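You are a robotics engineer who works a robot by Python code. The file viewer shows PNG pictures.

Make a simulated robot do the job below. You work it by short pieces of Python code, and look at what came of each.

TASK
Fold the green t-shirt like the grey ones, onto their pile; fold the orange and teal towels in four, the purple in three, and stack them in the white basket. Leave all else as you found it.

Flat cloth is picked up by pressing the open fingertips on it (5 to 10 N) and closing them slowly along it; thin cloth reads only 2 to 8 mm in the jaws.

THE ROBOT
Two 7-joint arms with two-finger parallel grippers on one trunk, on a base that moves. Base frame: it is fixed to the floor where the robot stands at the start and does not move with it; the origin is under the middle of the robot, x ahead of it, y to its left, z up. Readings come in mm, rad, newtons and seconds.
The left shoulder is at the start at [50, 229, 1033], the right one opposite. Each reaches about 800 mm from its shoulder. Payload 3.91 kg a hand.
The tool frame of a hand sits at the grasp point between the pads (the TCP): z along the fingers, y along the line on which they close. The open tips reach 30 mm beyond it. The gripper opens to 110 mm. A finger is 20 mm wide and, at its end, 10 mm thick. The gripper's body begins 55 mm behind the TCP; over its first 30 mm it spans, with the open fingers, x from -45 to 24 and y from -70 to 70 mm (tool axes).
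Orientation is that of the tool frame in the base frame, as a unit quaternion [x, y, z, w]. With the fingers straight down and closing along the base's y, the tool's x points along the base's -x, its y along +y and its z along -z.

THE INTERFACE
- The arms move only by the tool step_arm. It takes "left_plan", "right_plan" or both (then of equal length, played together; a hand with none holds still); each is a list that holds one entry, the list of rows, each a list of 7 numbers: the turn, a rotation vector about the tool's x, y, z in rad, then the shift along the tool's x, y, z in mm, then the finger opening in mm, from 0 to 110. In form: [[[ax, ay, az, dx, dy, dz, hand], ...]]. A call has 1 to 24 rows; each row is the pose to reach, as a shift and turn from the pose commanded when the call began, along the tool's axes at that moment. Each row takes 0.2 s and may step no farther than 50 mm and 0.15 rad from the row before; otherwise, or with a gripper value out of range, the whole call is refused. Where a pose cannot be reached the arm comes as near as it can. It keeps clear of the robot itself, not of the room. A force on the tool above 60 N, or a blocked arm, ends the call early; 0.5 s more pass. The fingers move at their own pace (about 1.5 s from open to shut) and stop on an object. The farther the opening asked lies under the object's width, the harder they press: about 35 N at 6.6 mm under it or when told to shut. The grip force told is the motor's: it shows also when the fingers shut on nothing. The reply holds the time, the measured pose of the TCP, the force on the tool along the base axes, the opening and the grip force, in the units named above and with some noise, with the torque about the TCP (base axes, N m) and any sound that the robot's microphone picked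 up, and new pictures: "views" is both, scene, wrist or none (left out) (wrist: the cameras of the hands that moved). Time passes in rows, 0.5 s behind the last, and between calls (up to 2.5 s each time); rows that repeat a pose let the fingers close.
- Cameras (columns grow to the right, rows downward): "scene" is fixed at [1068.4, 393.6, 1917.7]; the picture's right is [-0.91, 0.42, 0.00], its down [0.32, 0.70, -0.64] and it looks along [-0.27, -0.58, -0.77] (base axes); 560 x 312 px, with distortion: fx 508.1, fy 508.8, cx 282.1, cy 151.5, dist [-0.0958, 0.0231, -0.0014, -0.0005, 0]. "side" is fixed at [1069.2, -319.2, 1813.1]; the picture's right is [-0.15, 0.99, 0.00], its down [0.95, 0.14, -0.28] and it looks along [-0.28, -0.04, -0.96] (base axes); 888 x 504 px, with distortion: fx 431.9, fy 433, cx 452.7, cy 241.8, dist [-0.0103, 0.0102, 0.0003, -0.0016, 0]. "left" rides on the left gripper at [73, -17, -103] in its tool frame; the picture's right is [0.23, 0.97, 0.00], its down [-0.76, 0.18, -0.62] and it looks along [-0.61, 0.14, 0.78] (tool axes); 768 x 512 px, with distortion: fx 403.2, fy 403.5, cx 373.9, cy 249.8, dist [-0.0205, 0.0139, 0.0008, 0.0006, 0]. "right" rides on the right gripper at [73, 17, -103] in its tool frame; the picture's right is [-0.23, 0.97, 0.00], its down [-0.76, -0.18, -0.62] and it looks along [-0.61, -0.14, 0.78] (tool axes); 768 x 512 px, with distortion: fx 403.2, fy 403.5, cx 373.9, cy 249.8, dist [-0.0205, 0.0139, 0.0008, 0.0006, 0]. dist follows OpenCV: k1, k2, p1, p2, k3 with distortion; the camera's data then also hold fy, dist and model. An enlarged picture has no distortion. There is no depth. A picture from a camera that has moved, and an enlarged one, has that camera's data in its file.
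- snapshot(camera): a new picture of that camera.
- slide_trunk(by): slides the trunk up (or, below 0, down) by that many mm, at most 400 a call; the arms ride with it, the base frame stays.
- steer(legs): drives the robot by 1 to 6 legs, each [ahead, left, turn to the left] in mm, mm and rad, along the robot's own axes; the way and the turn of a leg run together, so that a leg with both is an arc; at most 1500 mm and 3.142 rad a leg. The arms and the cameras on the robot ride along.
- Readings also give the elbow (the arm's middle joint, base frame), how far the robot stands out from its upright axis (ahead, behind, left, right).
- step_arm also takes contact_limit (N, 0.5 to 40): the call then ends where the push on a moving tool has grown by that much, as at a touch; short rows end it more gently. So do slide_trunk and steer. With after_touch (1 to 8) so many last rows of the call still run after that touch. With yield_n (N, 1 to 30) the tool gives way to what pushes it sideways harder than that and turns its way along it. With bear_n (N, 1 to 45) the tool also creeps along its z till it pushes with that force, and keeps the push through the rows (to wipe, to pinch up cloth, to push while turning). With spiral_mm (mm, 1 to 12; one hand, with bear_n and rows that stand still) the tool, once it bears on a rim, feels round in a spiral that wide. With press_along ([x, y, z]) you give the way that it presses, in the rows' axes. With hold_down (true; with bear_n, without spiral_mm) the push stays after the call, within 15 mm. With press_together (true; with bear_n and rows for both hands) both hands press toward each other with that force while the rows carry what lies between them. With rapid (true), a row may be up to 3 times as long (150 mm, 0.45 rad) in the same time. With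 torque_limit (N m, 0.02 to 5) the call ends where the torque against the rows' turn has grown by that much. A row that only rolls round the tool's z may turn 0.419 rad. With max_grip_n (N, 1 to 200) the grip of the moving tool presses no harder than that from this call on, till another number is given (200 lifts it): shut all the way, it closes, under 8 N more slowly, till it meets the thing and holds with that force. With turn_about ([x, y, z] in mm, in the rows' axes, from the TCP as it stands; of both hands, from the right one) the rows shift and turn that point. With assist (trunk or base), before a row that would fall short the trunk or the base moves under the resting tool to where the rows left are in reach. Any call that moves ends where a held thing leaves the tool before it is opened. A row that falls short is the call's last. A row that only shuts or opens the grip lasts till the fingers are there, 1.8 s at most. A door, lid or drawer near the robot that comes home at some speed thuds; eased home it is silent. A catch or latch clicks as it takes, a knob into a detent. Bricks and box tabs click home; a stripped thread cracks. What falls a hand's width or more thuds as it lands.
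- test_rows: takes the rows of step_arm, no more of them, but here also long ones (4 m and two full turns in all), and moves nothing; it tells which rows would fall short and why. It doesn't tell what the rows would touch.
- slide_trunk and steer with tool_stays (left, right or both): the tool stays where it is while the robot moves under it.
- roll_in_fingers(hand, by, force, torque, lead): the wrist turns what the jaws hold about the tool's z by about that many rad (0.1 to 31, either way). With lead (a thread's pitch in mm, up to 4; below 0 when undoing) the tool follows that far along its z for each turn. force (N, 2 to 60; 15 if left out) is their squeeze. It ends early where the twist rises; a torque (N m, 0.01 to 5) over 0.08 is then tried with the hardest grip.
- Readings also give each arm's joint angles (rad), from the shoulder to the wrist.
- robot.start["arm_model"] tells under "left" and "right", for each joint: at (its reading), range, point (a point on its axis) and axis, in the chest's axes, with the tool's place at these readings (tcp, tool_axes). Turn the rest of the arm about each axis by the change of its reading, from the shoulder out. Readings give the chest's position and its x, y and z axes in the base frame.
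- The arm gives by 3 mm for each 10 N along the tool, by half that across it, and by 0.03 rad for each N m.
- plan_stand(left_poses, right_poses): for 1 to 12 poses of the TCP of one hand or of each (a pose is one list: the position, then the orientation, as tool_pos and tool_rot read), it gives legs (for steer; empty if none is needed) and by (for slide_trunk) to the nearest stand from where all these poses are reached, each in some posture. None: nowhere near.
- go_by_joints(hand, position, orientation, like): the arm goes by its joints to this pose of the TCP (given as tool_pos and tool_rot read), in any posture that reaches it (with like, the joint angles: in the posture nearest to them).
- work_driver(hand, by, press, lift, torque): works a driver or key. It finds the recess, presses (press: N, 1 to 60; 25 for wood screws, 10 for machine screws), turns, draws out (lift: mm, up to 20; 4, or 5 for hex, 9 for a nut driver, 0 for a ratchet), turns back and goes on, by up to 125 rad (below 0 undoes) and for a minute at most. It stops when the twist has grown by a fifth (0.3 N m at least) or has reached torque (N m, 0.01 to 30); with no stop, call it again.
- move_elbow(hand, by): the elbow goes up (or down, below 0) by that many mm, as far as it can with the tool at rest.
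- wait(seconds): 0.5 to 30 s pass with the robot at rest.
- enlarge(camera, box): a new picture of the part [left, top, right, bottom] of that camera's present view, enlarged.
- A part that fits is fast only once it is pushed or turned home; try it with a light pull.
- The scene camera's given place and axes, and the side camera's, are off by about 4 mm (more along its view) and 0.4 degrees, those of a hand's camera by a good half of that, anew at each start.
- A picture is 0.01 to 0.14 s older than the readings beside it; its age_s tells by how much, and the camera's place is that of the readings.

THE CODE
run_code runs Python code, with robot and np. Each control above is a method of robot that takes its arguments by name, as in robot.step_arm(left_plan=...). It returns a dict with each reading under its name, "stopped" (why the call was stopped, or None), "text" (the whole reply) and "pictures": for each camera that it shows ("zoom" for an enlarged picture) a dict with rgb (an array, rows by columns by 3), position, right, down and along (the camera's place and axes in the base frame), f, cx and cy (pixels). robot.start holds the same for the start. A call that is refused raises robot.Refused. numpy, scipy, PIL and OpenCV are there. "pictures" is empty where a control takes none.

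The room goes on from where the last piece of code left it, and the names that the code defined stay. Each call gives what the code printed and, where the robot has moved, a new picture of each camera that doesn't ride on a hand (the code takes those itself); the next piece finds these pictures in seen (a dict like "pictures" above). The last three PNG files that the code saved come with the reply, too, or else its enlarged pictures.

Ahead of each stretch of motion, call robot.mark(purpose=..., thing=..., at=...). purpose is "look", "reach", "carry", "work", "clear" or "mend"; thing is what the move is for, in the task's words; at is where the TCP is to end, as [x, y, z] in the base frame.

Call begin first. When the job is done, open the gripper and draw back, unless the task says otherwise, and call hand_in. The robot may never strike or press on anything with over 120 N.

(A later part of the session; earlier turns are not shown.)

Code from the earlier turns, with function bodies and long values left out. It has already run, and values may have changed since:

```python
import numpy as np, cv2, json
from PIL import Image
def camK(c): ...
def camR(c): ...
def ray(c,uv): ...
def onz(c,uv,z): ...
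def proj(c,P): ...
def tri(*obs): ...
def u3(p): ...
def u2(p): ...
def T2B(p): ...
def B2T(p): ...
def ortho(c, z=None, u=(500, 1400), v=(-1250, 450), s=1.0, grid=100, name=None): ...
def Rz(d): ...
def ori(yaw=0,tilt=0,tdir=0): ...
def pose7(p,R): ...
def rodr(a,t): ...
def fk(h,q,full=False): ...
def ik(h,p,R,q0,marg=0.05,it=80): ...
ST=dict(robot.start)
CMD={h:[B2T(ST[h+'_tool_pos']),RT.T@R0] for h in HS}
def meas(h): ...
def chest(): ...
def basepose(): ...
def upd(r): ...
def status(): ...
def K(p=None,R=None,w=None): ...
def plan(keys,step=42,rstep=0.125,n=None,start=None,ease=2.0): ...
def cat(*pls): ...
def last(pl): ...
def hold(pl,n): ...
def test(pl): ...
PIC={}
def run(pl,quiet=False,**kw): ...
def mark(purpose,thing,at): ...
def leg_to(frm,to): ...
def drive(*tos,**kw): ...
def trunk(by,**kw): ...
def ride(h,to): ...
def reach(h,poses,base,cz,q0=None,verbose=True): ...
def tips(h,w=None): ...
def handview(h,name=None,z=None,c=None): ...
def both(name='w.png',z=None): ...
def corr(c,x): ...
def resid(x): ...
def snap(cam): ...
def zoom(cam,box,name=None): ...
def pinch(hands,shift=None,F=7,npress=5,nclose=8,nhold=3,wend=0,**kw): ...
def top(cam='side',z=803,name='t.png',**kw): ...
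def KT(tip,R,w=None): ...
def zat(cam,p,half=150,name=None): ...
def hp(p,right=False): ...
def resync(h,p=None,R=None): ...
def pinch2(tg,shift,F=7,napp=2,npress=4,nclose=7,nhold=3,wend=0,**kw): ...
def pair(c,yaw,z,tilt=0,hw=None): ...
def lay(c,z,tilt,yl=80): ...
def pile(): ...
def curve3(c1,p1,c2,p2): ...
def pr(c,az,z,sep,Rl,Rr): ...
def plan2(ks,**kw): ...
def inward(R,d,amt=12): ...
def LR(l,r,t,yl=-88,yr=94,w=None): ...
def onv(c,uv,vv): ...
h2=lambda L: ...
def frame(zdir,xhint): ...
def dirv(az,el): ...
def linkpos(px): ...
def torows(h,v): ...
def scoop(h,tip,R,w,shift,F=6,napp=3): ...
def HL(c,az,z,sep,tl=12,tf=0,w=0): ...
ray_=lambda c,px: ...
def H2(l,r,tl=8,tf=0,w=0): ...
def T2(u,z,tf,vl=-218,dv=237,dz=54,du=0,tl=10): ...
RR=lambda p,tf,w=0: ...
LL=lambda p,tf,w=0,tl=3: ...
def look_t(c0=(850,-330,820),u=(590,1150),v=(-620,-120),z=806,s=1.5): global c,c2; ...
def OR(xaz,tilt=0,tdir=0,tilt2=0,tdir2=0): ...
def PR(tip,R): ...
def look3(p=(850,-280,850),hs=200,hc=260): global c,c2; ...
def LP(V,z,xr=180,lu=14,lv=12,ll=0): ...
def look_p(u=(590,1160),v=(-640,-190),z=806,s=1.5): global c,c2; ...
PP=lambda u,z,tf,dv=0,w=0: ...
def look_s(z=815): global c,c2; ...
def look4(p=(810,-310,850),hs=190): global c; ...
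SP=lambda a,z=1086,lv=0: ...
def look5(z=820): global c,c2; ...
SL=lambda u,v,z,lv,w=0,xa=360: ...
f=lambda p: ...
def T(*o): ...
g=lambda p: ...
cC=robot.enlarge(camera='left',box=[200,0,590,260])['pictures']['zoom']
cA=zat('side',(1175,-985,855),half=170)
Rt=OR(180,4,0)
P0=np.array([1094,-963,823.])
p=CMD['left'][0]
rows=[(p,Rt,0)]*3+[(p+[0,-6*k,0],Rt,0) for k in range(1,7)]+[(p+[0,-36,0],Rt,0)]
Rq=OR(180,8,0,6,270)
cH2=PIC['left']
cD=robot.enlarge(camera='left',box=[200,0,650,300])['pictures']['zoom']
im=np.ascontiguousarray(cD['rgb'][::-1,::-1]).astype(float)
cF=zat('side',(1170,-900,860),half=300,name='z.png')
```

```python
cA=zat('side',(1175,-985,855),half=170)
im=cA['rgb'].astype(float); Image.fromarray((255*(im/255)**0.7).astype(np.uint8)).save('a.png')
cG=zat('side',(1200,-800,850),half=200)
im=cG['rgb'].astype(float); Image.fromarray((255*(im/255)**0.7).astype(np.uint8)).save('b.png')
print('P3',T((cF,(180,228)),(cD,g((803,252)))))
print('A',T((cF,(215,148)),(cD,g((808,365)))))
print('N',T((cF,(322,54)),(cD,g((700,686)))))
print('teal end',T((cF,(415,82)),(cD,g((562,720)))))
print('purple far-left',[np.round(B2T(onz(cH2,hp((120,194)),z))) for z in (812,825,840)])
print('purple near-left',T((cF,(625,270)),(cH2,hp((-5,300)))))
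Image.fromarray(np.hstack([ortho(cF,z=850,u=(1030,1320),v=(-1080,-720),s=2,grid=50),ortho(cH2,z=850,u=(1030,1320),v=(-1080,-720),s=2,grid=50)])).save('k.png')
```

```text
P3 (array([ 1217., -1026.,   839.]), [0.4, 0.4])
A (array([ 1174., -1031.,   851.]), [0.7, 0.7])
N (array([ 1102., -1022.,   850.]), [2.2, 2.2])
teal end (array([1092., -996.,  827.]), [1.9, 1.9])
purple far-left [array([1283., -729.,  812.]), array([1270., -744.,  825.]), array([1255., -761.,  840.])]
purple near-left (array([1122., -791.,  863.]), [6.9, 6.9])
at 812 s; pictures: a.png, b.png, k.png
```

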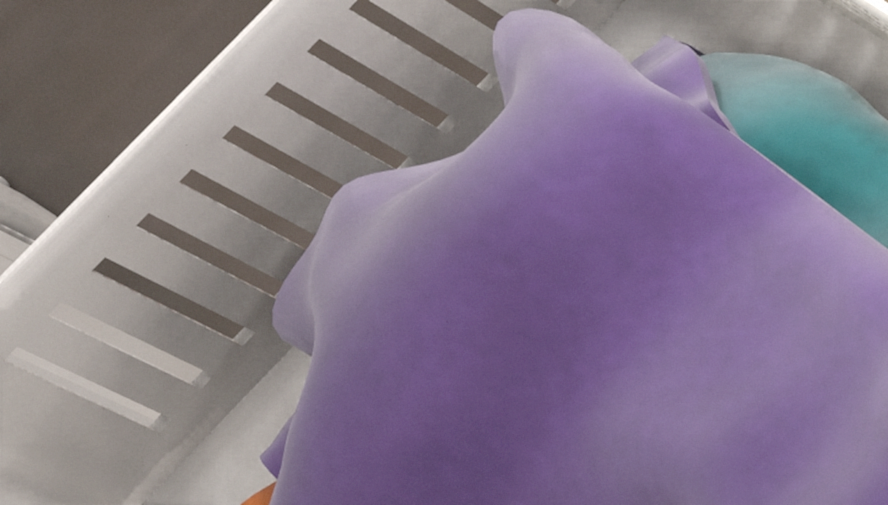

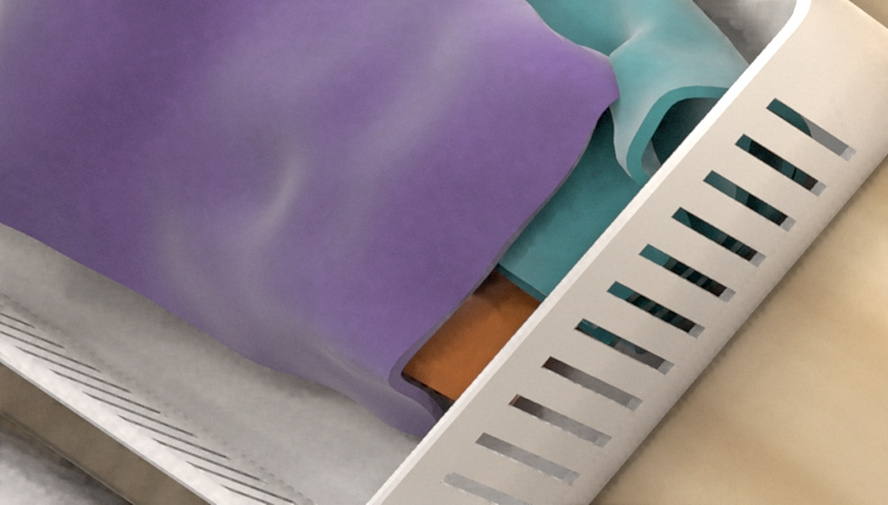

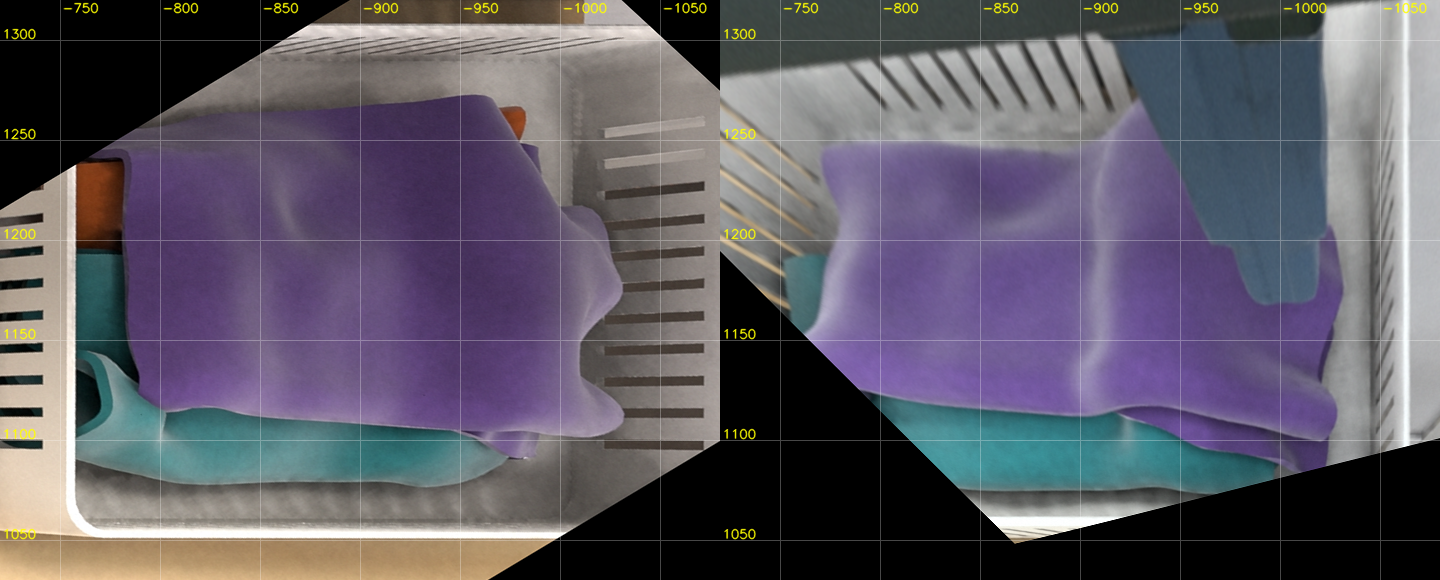

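```python
Ra=OR(180,12,0,12,270); Rb2=OR(180,23,0,10,270)
reach('left',[PR((1207,-1016,890),Ra),PR((1207,-1016,828),Ra),PR((1256,-1033,850),Rb2),PR((1256,-1033,835),Rb2)],(397,-809,-87),1230)
mark('mend','purple towel',(1200,-1010,860))
r=drive((397,-809,-87),tool_stays='left')
print(r['text'][-420:])
```

```text
left [ 1200.9 -1009.9   918.7] err 0.0 0.0 q [1.44, 1.68, -2.02, 0.93, 2.0, -0.83, 0.65] elbow [ 937.1 -814.2 1223.4] d 563 
left [ 1200.9 -1009.9   856.7] err 0.2 0.0 q [1.31, 1.5, -2.31, 0.77, 2.54, -0.65, 0.41] elbow [ 937.7 -863.  1207.3] d 580 
left [ 1244.4 -1028.2   877.3] err 0.1 0.0 q [1.31, 1.41, -2.34, 0.64, 2.41, -0.57, 0.53] elbow [ 934.7 -888.4 1200.1] d 591 
left [ 1244.4 -1028.2   862.3] err 0.2 0.0 q [1.18, 1.36, -2.3, 0.58, 2.56, -0.55, 0.46] elbow [ 931.7 -898.6 1187.7] d 596 
t 816.9 stopped: None | base [ 397.1 -808.6  -87.8] chest z 1229.1
  left [ 1118.9 -1012.1   963.8] z-axis [0.14, -0.11, -0.99] w 0.0 grip 26.7 F [ 0.2 -0.1  0.5] elbow [ 924.  -754.9 1226.9] q [1.54, 1.9, -1.8, 1.4, 1.56, -1.15, 1.02]
  right [   95.9 -1172.6   964.8] z-axis [0.57, -0.16, -0.81] w 58.3 grip 0.1 F [0.2 0.3 0.5] elbow [-139.9 -892.5 1223.9] q [1.19, 1.59, -1.58, 2.06, 1.97, -0.83, -1.12]
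  > stops so far: 1
ht_width: 58.3
right_grip_force: 0.1
right_joint angles: [1.19, 1.592, -1.581, 2.061, 1.967, -0.831, -1.121]
right_elbow: [-472.1, -770.2, 1223.9]
trunk travel left (down, up): [-449.0, 54.0]
robot x, y, heading: [52.3, -900.3, -1.929]
stands out: [400.0, 300.0, 750.0, 600.0]
chest position: [55.9, -899.1, 1229.1]
chest axes: [[-0.348, -0.9375, -0.0002], [0.9375, -0.348, -0.0001], [0.0, -0.0003, 1.0]]
stops so far: 1
at 817 s; pictures: scene, side
```

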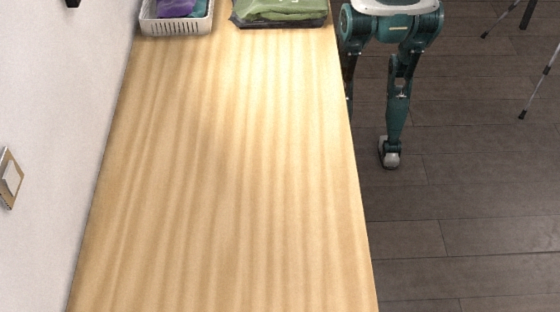

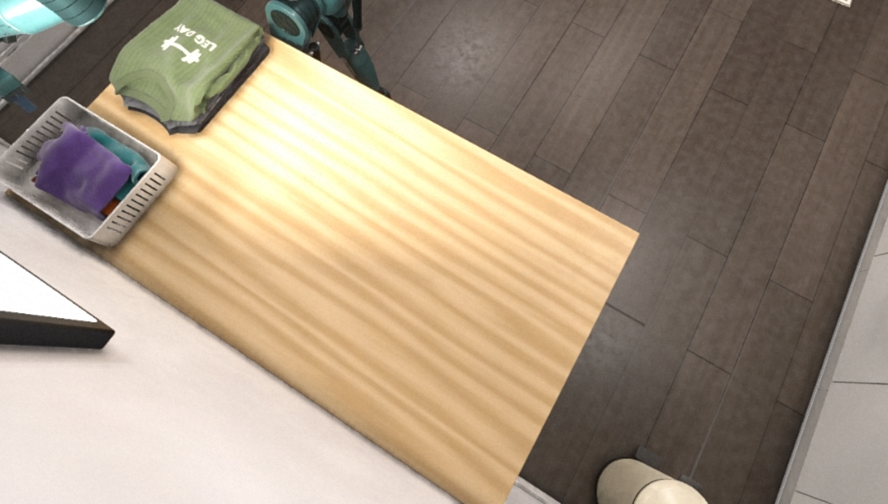

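```python
mark('mend','purple towel',(1200,-1010,858))
pl=plan({'left':[KT((1198,-1010,893),Ra,40)]})
r=test(pl)
if 'every row' in r['text']:
    run(pl)
    handview('left','h.png',z=835); cH3=PIC['left']
    cE=robot.enlarge(camera='left',box=[220,30,550,250])['pictures']['zoom']
    im=np.ascontiguousarray(cE['rgb'][::-1,::-1]).astype(float); Image.fromarray((255*(im/255)**0.8).astype(np.uint8)).resize((1152,768),Image.LANCZOS).save('c.png')
    print(np.round(tips('left')))
```

```text
test(5 rows): every row is in reach
t 818.4 stopped: None | base [ 397.  -808.2  -87.8] chest z 1229.1
  left [ 1192.3 -1003.9   921.9] z-axis [0.2, -0.21, -0.96] w 40.3 grip 0.0 F [-0.   0.1  0.3] elbow [ 933.4 -795.5 1218.9] q [1.58, 1.77, -2.07, 1.02, 1.87, -0.86, 0.72]
  right [   95.8 -1172.3   964.8] z-axis [0.57, -0.16, -0.81] w 58.3 grip 0.0 F [0.3 0.4 0.5] elbow [-139.9 -892.5 1223.9] q [1.19, 1.59, -1.58, 2.06, 1.97, -0.83, -1.12]
  > left joints allow a turn about the tool's z of: [3.665, -2.269]
  > stops so far: 1
[[[ 1208. -1030.   899.]
  [ 1188. -1030.   895.]
  [ 1188. -1040.   897.]
  [ 1208. -1039.   901.]]

 [[ 1209.  -990.   891.]
  [ 1189.  -991.   887.]
  [ 1189.  -981.   885.]
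  [ 1209.  -980.   889.]]]
at 818 s; pictures: scene, side, h.png, c.png
```

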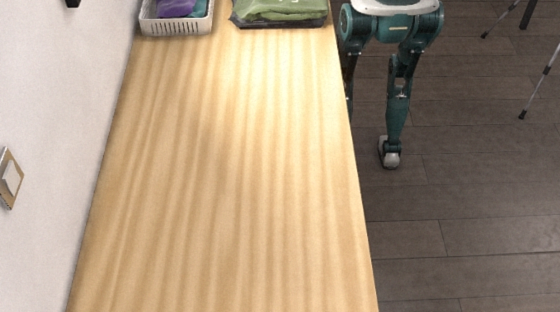

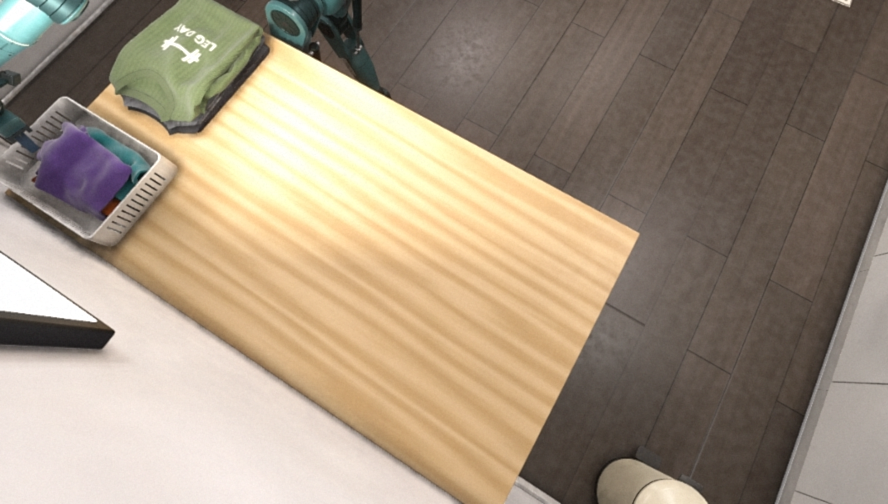

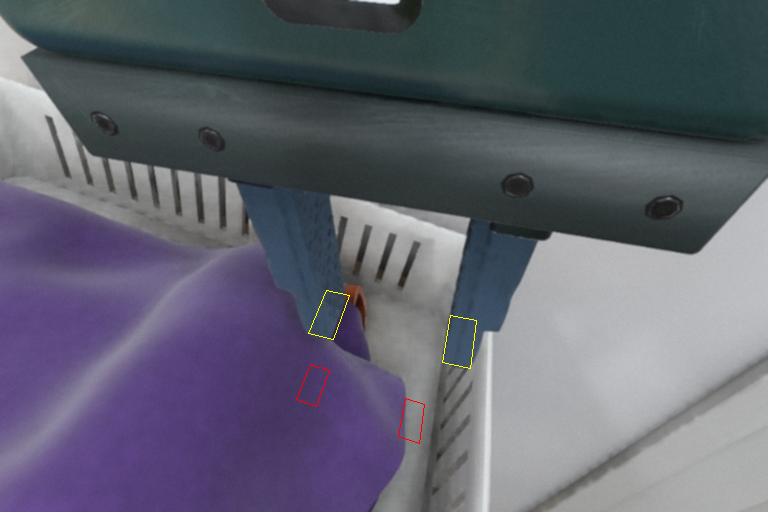

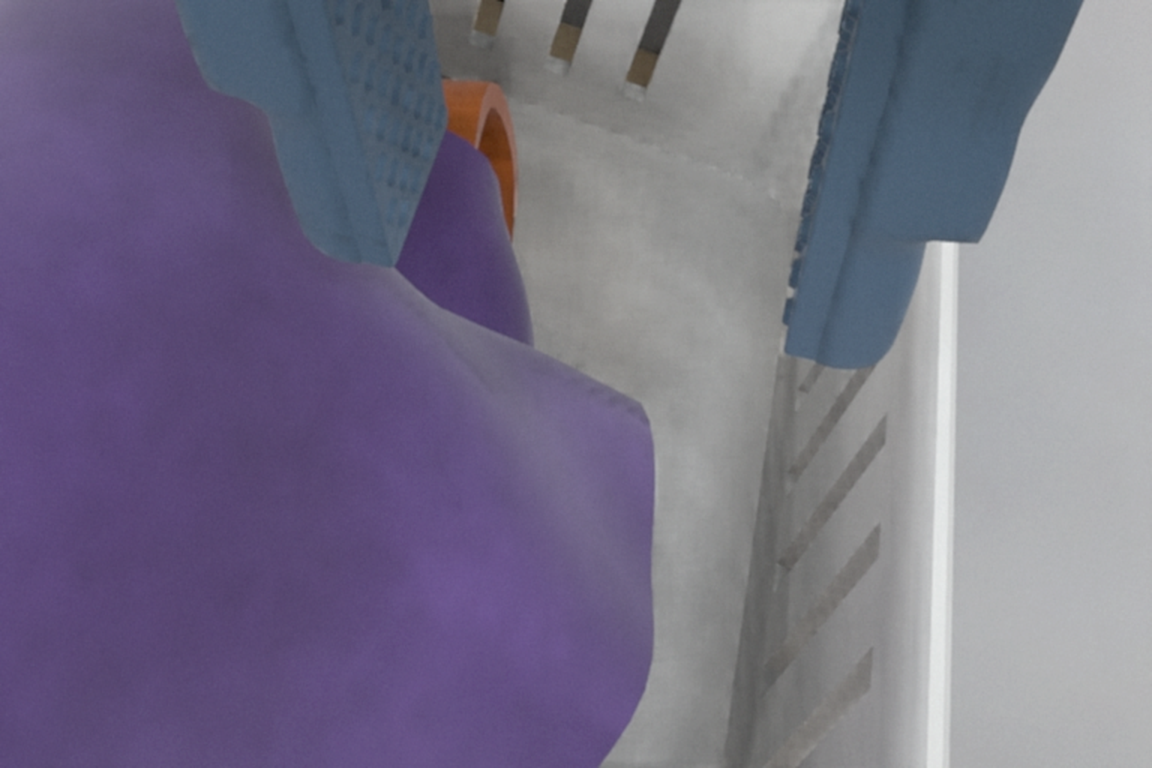

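```python
for n,p,z in (('P3',(648,412),839),('A',(652,660),851),('flap far edge',(530,345),845),('lower edge',(530,340),835),('rim',(935,300),878),('rim',(928,740),878),('floor',(770,400),804),('orange',(497,85),844)):
    print(n,np.round(B2T(onz(cE,g(p),z))))
```

```text
P3 [ 1214. -1026.   839.]
A [ 1175. -1031.   851.]
flap far edge [ 1214. -1007.   845.]
lower edge [ 1222. -1007.   835.]
rim [ 1217. -1053.   878.]
rim [ 1163. -1054.   878.]
floor [ 1248. -1052.   804.]
orange [1261. -989.  844.]
at 818 s; pictures: none, as the robot has not moved
```

```python
Ra=OR(180,12,0,6,270)
Gp=np.array([1204,-1014,842.]); p=Gp-30*Ra[:,2]
pl=plan({'left':[KT((1202,-1013,868),Ra,40),KT(Gp,Ra,40)]},step=20)
pl=hold(pl,4)
r=run(pl,bear_n=4)
handview('left','h.png',z=820); print(np.round(tips('left')))
cF=zat('side',(1200,-1000,850),half=170); im=cF['rgb'].astype(float); Image.fromarray((255*(im/255)**0.7).astype(np.uint8)).save('a.png')
```

```text
t 820.5 stopped: None | base [ 396.7 -808.3  -87.8] chest z 1229.1
  left [ 1197.4 -1010.8   873.9] z-axis [0.21, -0.1, -0.97] w 40.1 grip 0.0 F [ 0.4 -0.5  3.3] elbow [ 937.5 -857.6 1213. ] q [1.45, 1.55, -2.29, 0.82, 2.17, -0.76, 0.64]
  right [   95.6 -1172.4   964.7] z-axis [0.57, -0.16, -0.81] w 58.3 grip 0.0 F [0.2 0.4 0.5] elbow [-139.9 -892.5 1223.9] q [1.19, 1.59, -1.58, 2.06, 1.97, -0.83, -1.12]
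  > left joints allow a turn about the tool's z of: [3.491, -2.269]
  > stops so far: 1
[[[ 1213. -1034.   849.]
  [ 1194. -1034.   845.]
  [ 1194. -1044.   846.]
  [ 1213. -1044.   850.]]

 [[ 1214.  -994.   845.]
  [ 1194.  -994.   841.]
  [ 1194.  -984.   840.]
  [ 1214.  -984.   844.]]]
at 821 s; pictures: scene, side, h.png, a.png
```

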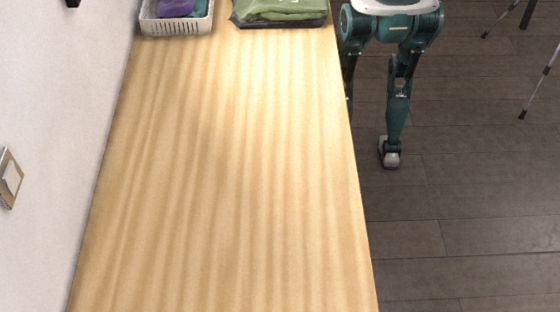

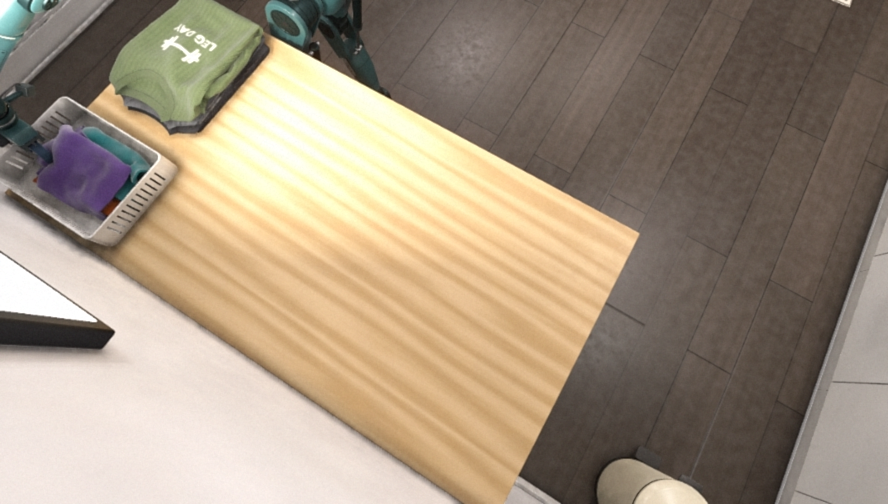

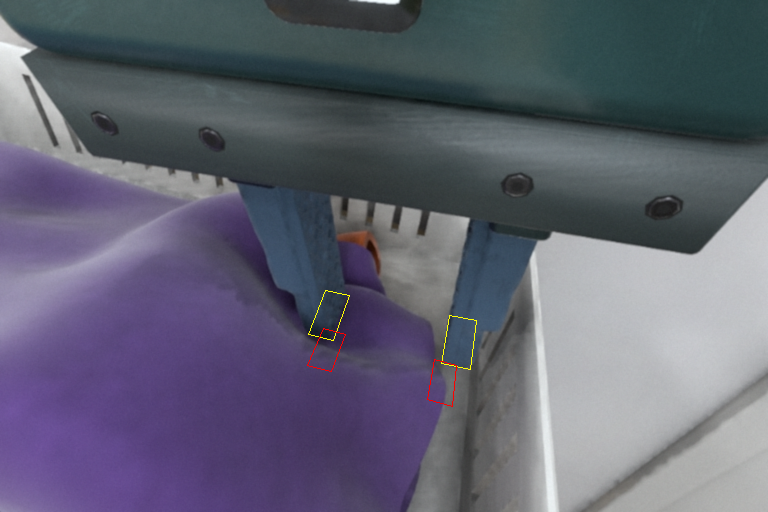

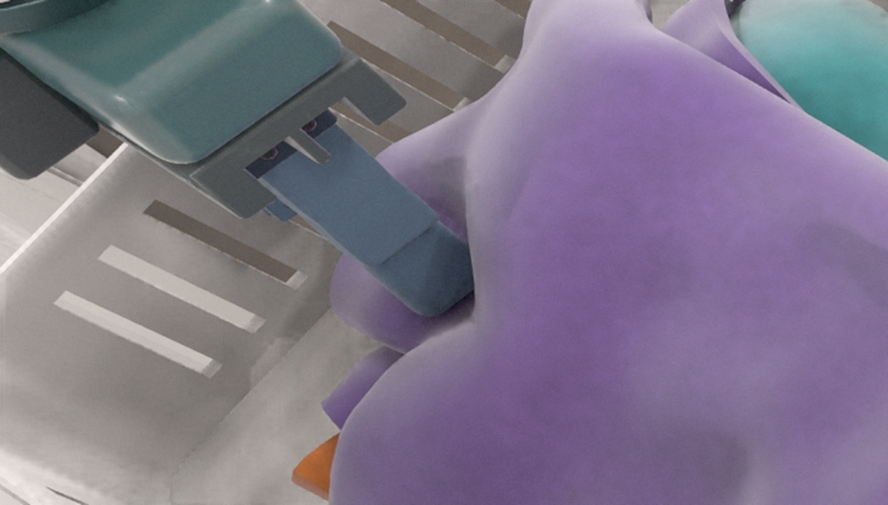

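```python
cH4=PIC['left']
print('P3',T((cF,(333,300)),(cH4,hp((432,322)))))
print('A',T((cF,(378,158)),(cH4,hp((443,398)))))
print('F',T((cF,(323,407)),(cH4,hp((374,255)))))
print('orange',T((cF,(293,473)),(cH4,hp((372,233)))))
cE=robot.enlarge(camera='left',box=[260,80,500,240])['pictures']['zoom']
im=np.ascontiguousarray(cE['rgb'][::-1,::-1]).astype(float); Image.fromarray((255*(im/255)**0.7).astype(np.uint8)).save('c.png')
```

```text
P3 (array([ 1224., -1029.,   831.]), [0.0, 0.0])
A (array([ 1184., -1037.,   841.]), [1.4, 1.4])
F (array([1247., -996.,  840.]), [0.3, 0.3])
orange (array([1266., -991.,  838.]), [0.4, 0.4])
at 821 s; pictures: c.png
```

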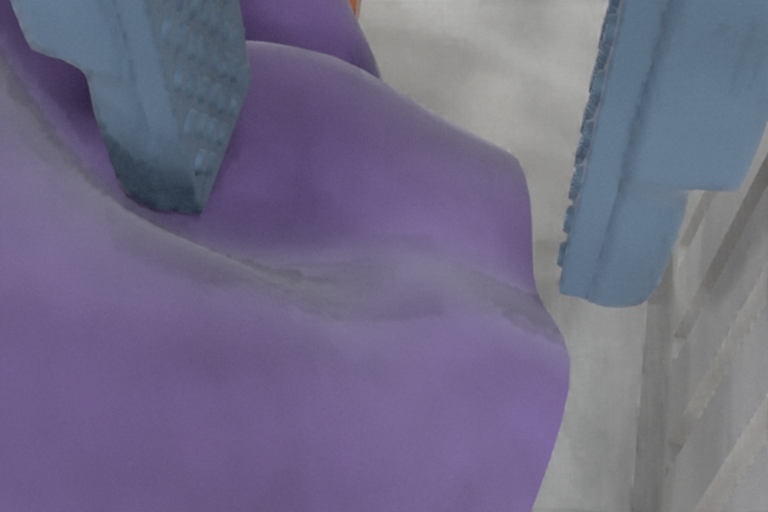

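```python
rows=[]
for u,vin,z,w,tl in ((1205,-998,844,33,7),(1206,-1003,841,26,8),(1208,-1008,836,19,9),(1210,-1013,829,12,10),(1212,-1017,822,0,11),(1214,-1019,817,0,12),(1214,-1019,817,0,12),(1214,-1019,817,0,12)):
    R=OR(180,12+(u-1204)*0.25,0,tl,270)
    rows.append((np.array([u,vin-max(w,4)/2+2,z])-30*R[:,2],R,w))
r=test({'left':rows})
if 'every row' in r['text']:
    r=run({'left':rows})
    handview('left','h.png',z=808); print(np.round(tips('left')))
    cF=zat('side',(1170,-900,860),half=300,name='z.png')
```

```text
test(8 rows): every row is in reach
t 822.2 stopped: None | base [ 395.5 -808.2  -87.8] chest z 1229.5
  left [ 1206.4 -1013.3   849.3] z-axis [0.25, -0.2, -0.95] w 0.0 grip 27.0 F [-1.8 -0.6 10.5] elbow [ 935.5 -871.2 1199.1] q [1.06, 1.48, -2.09, 0.74, 2.55, -0.6, 0.41]
  right [   94.5 -1172.2   964. ] z-axis [0.57, -0.16, -0.81] w 58.3 grip 0.0 F [0.1 0.3 0.5] elbow [-139.9 -892.5 1223.9] q [1.19, 1.59, -1.58, 2.06, 1.97, -0.83, -1.12]
  > left joints allow a turn about the tool's z of: [3.316, -2.618]
  > stops so far: 1
[[[ 1223. -1019.   823.]
  [ 1204. -1020.   818.]
  [ 1204. -1029.   820.]
  [ 1223. -1029.   825.]]

 [[ 1223. -1019.   823.]
  [ 1204. -1020.   818.]
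  [ 1204. -1010.   816.]
  [ 1224. -1009.   821.]]]
at 822 s; pictures: scene, side, h.png, z.png
```

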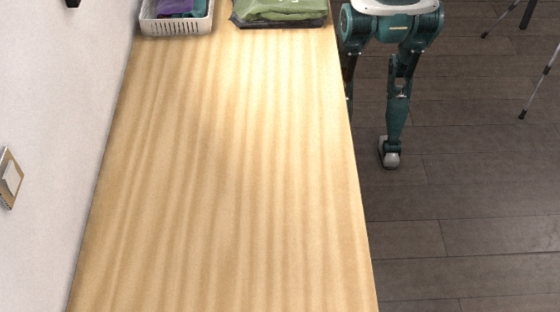

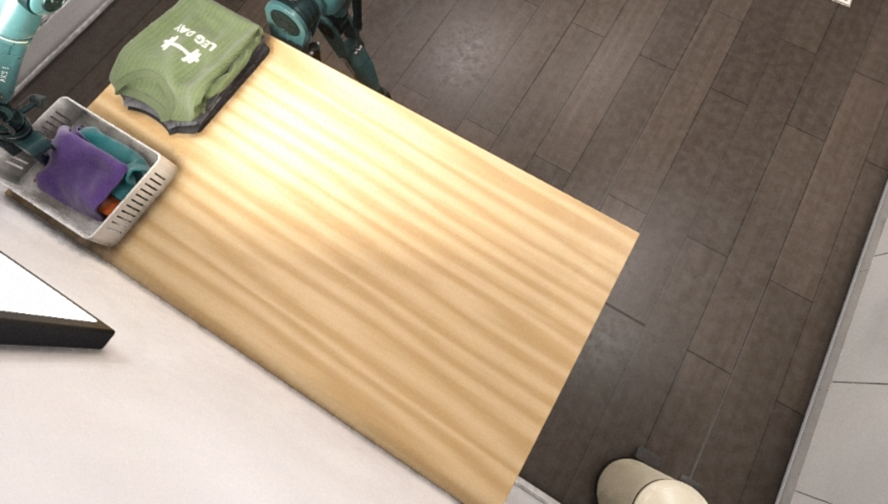

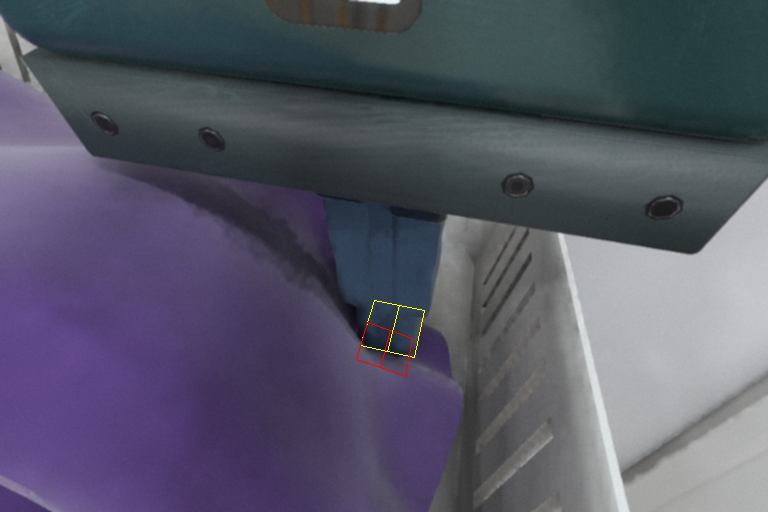

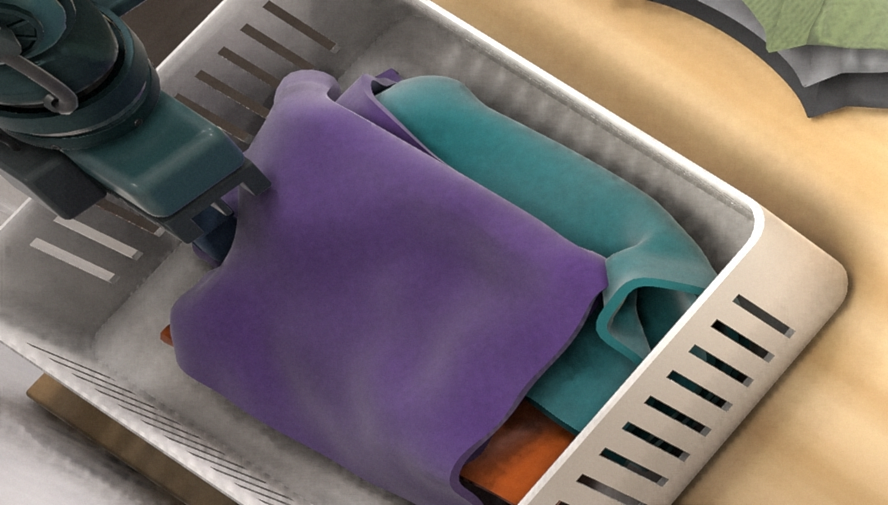

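```python
rows=[]
for k in range(1,5):
    R=OR(180,14.5+k*1.2,0,12,270); rows.append((np.array([1214+5*k,-1019,818.5])-30*R[:,2],R,0))
rows.append(rows[-1])
r=test({'left':rows})
if 'every row' in r['text']:
    run({'left':rows})
    mark('clear','purple towel',(1110,-985,1010))
    R=rows[-1][1]
    run(plan({'left':[KT((1226,-1020,865),R,0),KT((1190,-1015,925),OR(180,12,0,8,270),20),KT((1115,-985,985),OR(180,8,0),60)]}))
    handview('left','h.png',z=850); cH5=PIC['left']
    cF=zat('side',(1170,-900,860),half=300,name='z.png')
    Image.fromarray(np.hstack([ortho(cF,z=850,u=(1030,1320),v=(-1080,-720),s=2,grid=50),ortho(cH5,z=850,u=(1030,1320),v=(-1080,-720),s=2,grid=50)])).save('k.png')
```

```text
test(5 rows): every row is in reach
t 823.4 stopped: None | base [ 394.7 -808.1  -87.8] chest z 1229.3
  left [ 1224.8 -1012.4   848.5] z-axis [0.32, -0.2, -0.93] w 0.0 grip 27.3 F [-4.2  0.7 15.3] elbow [ 934.3 -880.7 1190. ] q [0.99, 1.44, -2.09, 0.67, 2.62, -0.54, 0.37]
  right [   94.  -1172.    963.9] z-axis [0.57, -0.16, -0.81] w 58.3 grip 0.0 F [0.1 0.3 0.4] elbow [-139.9 -892.5 1223.9] q [1.19, 1.59, -1.58, 2.06, 1.97, -0.83, -1.12]
  > left joints allow a turn about the tool's z of: [3.491, -2.618]
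  > stops so far: 1
t 825.6 stopped: None | base [ 397.1 -808.4  -87.8] chest z 1228.3
  left [1110.9 -985.  1008.4] z-axis [0.14, -0.01, -0.99] w 60.2 grip 0.1 F [ 0.2 -0.   0.7] elbow [ 916.7 -744.8 1271.1] q [1.16, 1.97, -1.47, 1.48, 1.63, -1.23, 1.06]
  right [   95.7 -1172.4   964.8] z-axis [0.57, -0.16, -0.81] w 58.3 grip 0.0 F [0.3 0.3 0.4] elbow [-139.7 -892.  1223.1] q [1.19, 1.59, -1.58, 2.06, 1.97, -0.83, -1.12]
  > left joints allow a turn about the tool's z of: [4.014, -1.92]
  > stops so far: 1
at 826 s; pictures: scene, side, h.png, z.png, k.png
```

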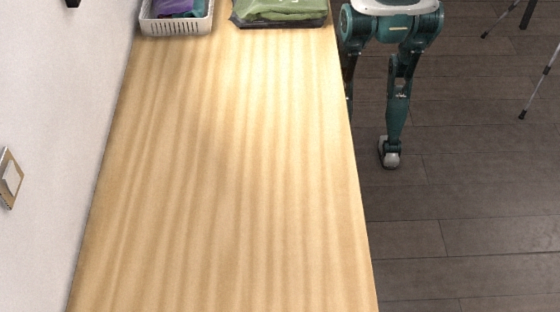

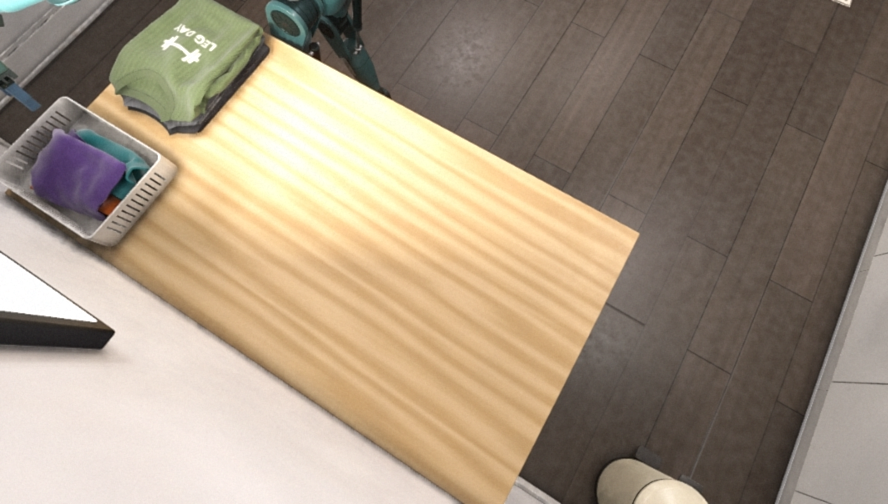

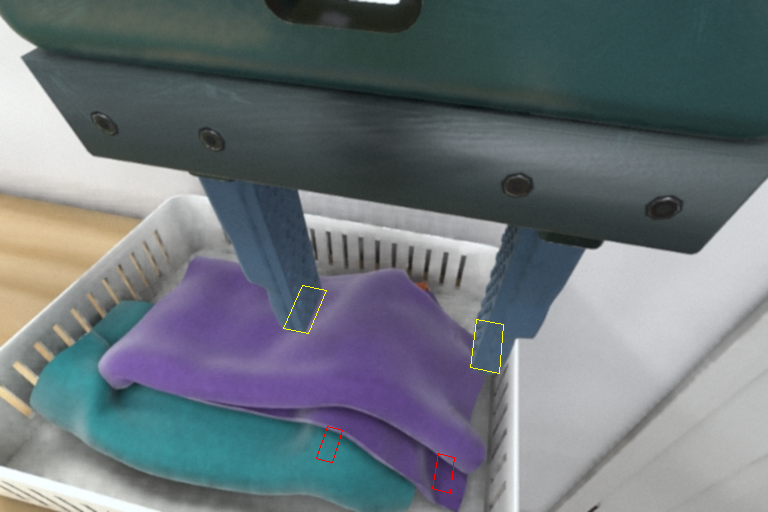

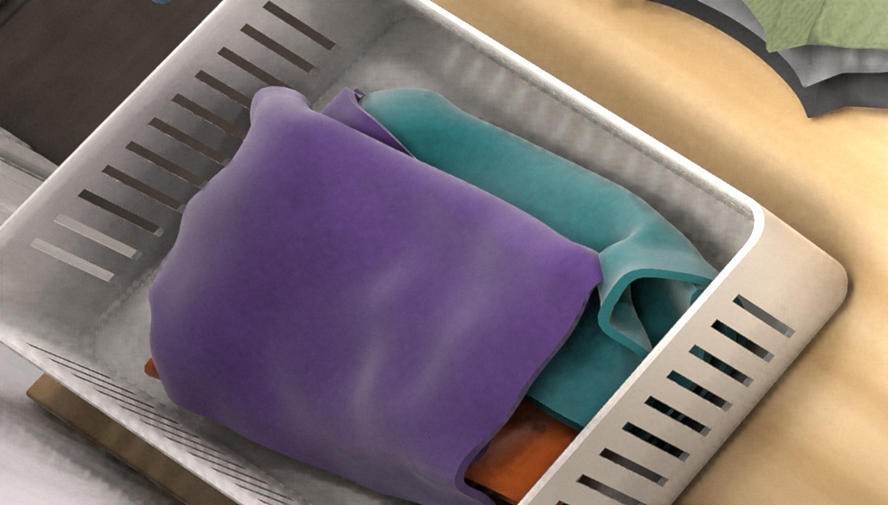

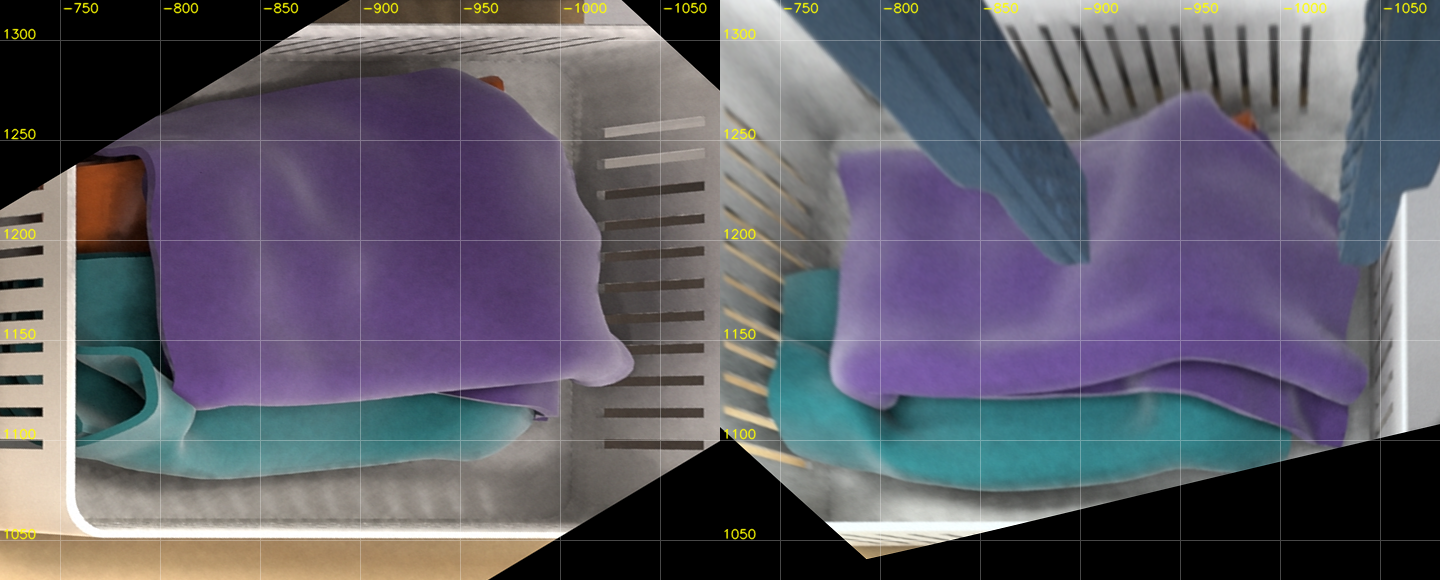

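```python
Rx=OR(268,15,358)
mark('mend','purple towel',(1120,-885,888))
pl=plan({'left':[KT((1122,-888,908),Rx,54)]})
r=test(pl)
if 'every row' in r['text']:
    run(pl)
    handview('left','h.png',z=858); cH6=PIC['left']; print(np.round(tips('left')))
    cE=robot.enlarge(camera='left',box=[170,20,620,320])['pictures']['zoom']
    im=np.ascontiguousarray(cE['rgb'][::-1,::-1]).astype(float); Image.fromarray((255*(im/255)**0.8).astype(np.uint8)).resize((1152,768),Image.LANCZOS).save('c.png')
    im=np.ascontiguousarray(cH5['rgb'][::-1,::-1]).astype(float)[256:512,20:520]; Image.fromarray((255*(im/255)**0.8).astype(np.uint8)).resize((1500,768),Image.LANCZOS).save('a.png')
```

```text
test(15 rows): every row is in reach
t 829.0 stopped: None | base [ 397.1 -808.5  -87.8] chest z 1228.2
  left [1113.6 -888.5  937. ] z-axis [0.26, -0.01, -0.97] w 54.1 grip 0.1 F [ 0.1 -0.1  0.9] elbow [ 894.2 -699.  1283. ] q [1.17, 2.14, -1.82, 1.61, 1.53, -0.83, 2.62]
  right [   95.8 -1172.5   964.7] z-axis [0.57, -0.16, -0.81] w 58.3 grip 0.1 F [0.3 0.  0.4] elbow [-139.7 -892.  1223.1] q [1.19, 1.59, -1.58, 2.06, 1.97, -0.83, -1.12]
  > left joints allow a turn about the tool's z of: [5.585, -0.349]
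  > stops so far: 1
[[[1148. -880.  915.]
  [1147. -900.  915.]
  [1157. -900.  918.]
  [1158. -880.  918.]]

 [[1096. -878.  901.]
  [1095. -898.  901.]
  [1085. -897.  898.]
  [1086. -877.  898.]]]
at 829 s; pictures: scene, side, h.png, c.png, a.png
```

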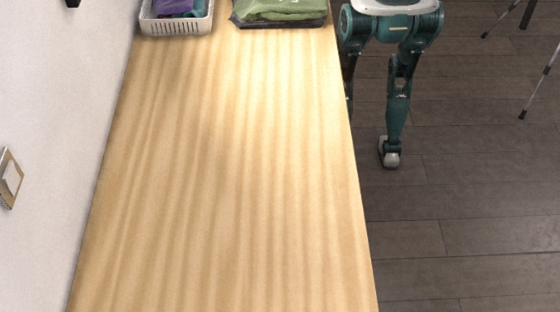

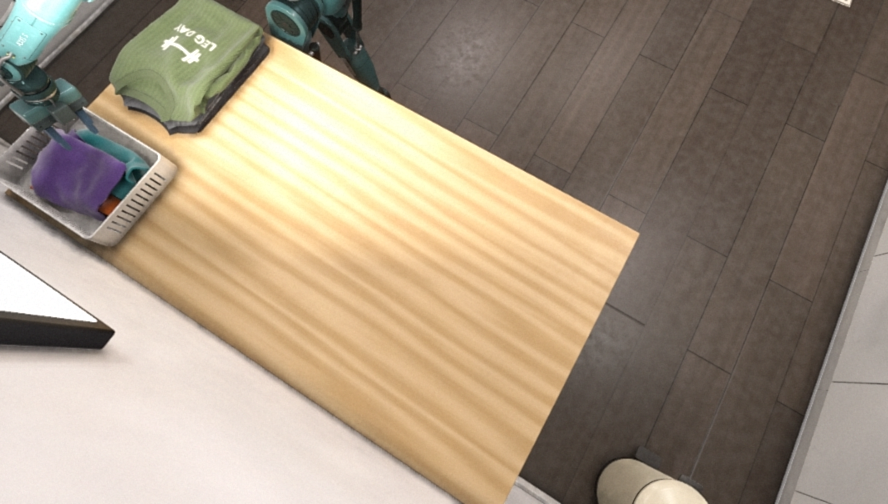

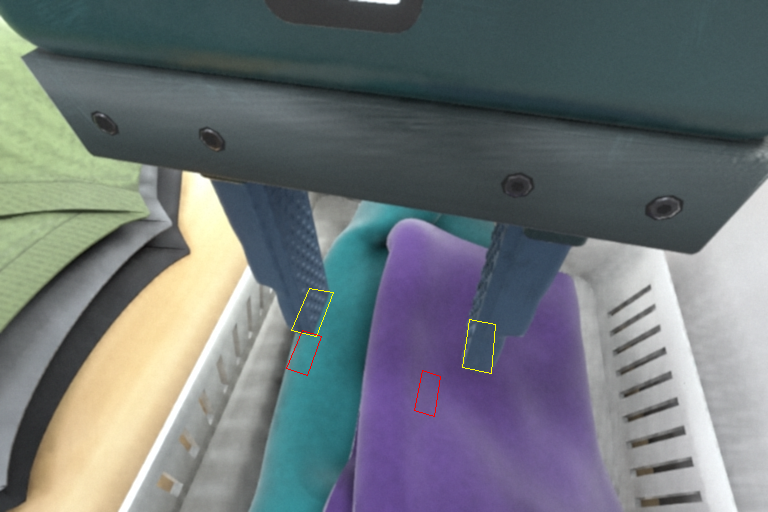

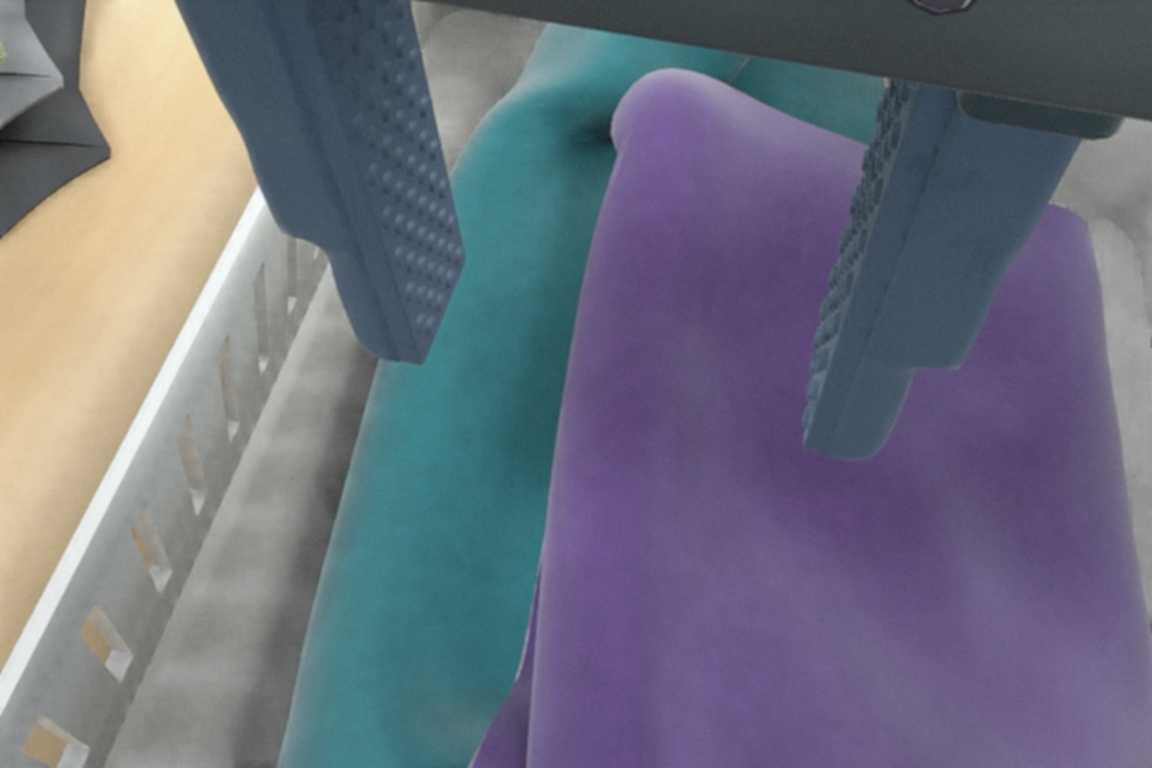

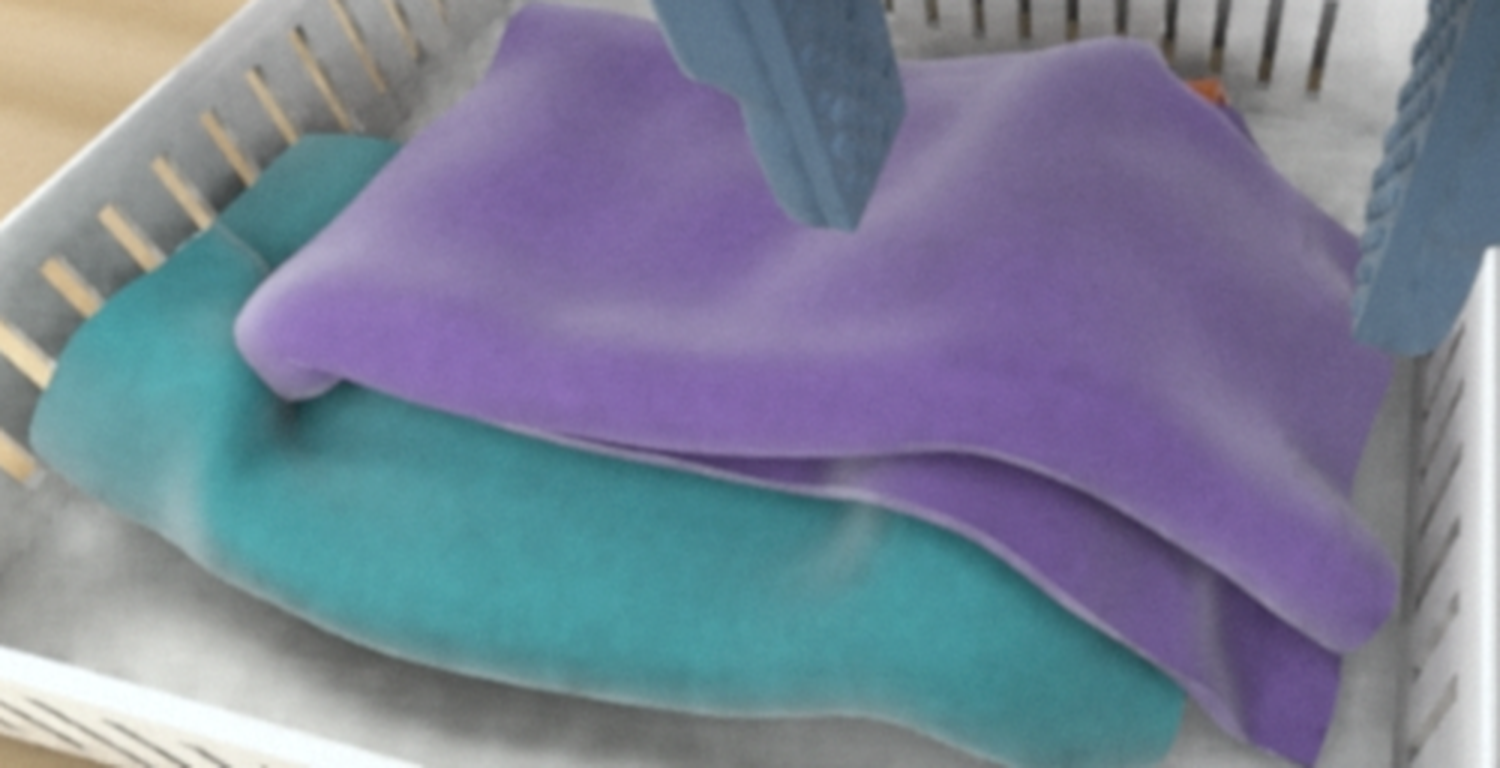

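```python
a5=lambda p:hp((20+p[0]/3,256+p[1]/3))
print('loop'); curve3(cE,np.array([g(p) for p in ((600,225),(580,300),(555,460),(537,620),(527,760))],float),cH5,np.array([a5(p) for p in ((340,380),(400,398),(560,434),(720,453),(860,455),(960,450),(1100,495),(1340,650))],float))
print('hem'); curve3(cE,np.array([g(p) for p in ((538,580),(520,670),(495,720),(470,765))],float),cH5,np.array([a5(p) for p in ((560,440),(720,472),(860,495),(980,545),(1190,690))],float))
print('teal edge'); curve3(cE,np.array([g(p) for p in ((380,365),(345,480),(310,620),(280,760))],float),cH5,np.array([a5(p) for p in ((220,575),(350,640),(520,690),(750,718),(880,718),(1010,765))],float))
```

```text
loop
[367. 361.] [1116.9 -838.1  861.8] [0.0, 0.0]
[380.3 311. ] [1116.7 -858.2  863.5] [0.2, 0.2]
[397.  204.3] [1119.8 -890.8  862.6] [0.0, 0.0]
[409.   97.7] [1123.  -918.8  866.4] [0.0, 0.0]
[415.7   4.3] [1125.9 -938.9  870.6] [0.1, 0.1]
hem
[408.3 124.3] [1123.7 -908.1  849.2] [0.1, 0.1]
[420.3  64.3] [1124.1 -923.6  851. ] [0.0, 0.0]
[437.  31.] [1121.1 -933.3  859.9] [0.1, 0.1]
[453.7   1. ] [1118.5 -940.7  864.6] [0.0, 0.0]
teal edge
[513.7 267.7] [1080.5 -865.   821.4] [0.0, 0.0]
[537. 191.] [1082.7 -892.7  824. ] [0.2, 0.2]
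[560.3  97.7] [1085.9 -919.8  825.1] [0.1, 0.1]
[580.3   4.3] [1089.8 -943.3  831. ] [0.1, 0.1]
at 829 s; pictures: none, as the robot has not moved
```

```python
Rx=OR(268,10,358)
C=np.array([1136,-890,857.]); p=C-30*Rx[:,2]
pl=plan({'left':[KT(C+[-2,0,20],Rx,66),KT(C,Rx,66)]},step=20)
rows=pl['left']+[(p+[-7*k/7,0,-1*k/7],Rx,w) for k,w in zip(range(1,8),(58,50,42,34,26,18,10))]+[(p+[-7,0,-1],Rx,0)]*3
run({'left':rows},max_grip_n=200)
handview('left','h.png',z=850)
if ST['left_width']>3:
    run(plan({'left':[KT((1124,-890,868),Rx,0),KT((1113,-890,870),Rx,0)]},step=10,ease=1),max_grip_n=200)
    handview('left','g.png',z=850)
    cF=zat('side',(1170,-900,860),half=300,name='z.png')
```

```text
t 832.4 stopped: None | base [ 397.1 -808.4  -87.8] chest z 1228.2
  left [1123.7 -890.5  885.5] z-axis [0.17, -0.01, -0.99] w 4.8 grip 22.4 F [ 0.7 -0.1  1.3] elbow [ 913.2 -731.1 1256.8] q [1.23, 1.99, -1.99, 1.41, 1.71, -0.77, 2.46]
  right [   95.7 -1172.4   964.7] z-axis [0.57, -0.16, -0.81] w 58.3 grip 0.0 F [0.3 0.1 0.4] elbow [-139.7 -892.  1223.1] q [1.19, 1.59, -1.58, 2.06, 1.97, -0.83, -1.12]
  > left joints allow a turn about the tool's z of: [5.411, -0.524]
  > stops so far: 1
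t 833.7 stopped: None | base [ 397.1 -808.4  -87.8] chest z 1228.2
  left [1108.1 -890.4  899.7] z-axis [0.17, -0.01, -0.98] w 4.8 grip 22.5 F [0.9 0.1 0.4] elbow [ 906.8 -718.5 1269. ] q [1.19, 2.05, -1.92, 1.52, 1.66, -0.79, 2.53]
  right [   95.8 -1172.4   964.7] z-axis [0.57, -0.16, -0.81] w 58.3 grip 0.1 F [0.3 0.1 0.4] elbow [-139.7 -892.  1223.1] q [1.19, 1.59, -1.58, 2.06, 1.97, -0.83, -1.12]
  > left joints allow a turn about the tool's z of: [5.411, -0.524]
  > stops so far: 1
at 834 s; pictures: scene, side, h.png, g.png, z.png
```

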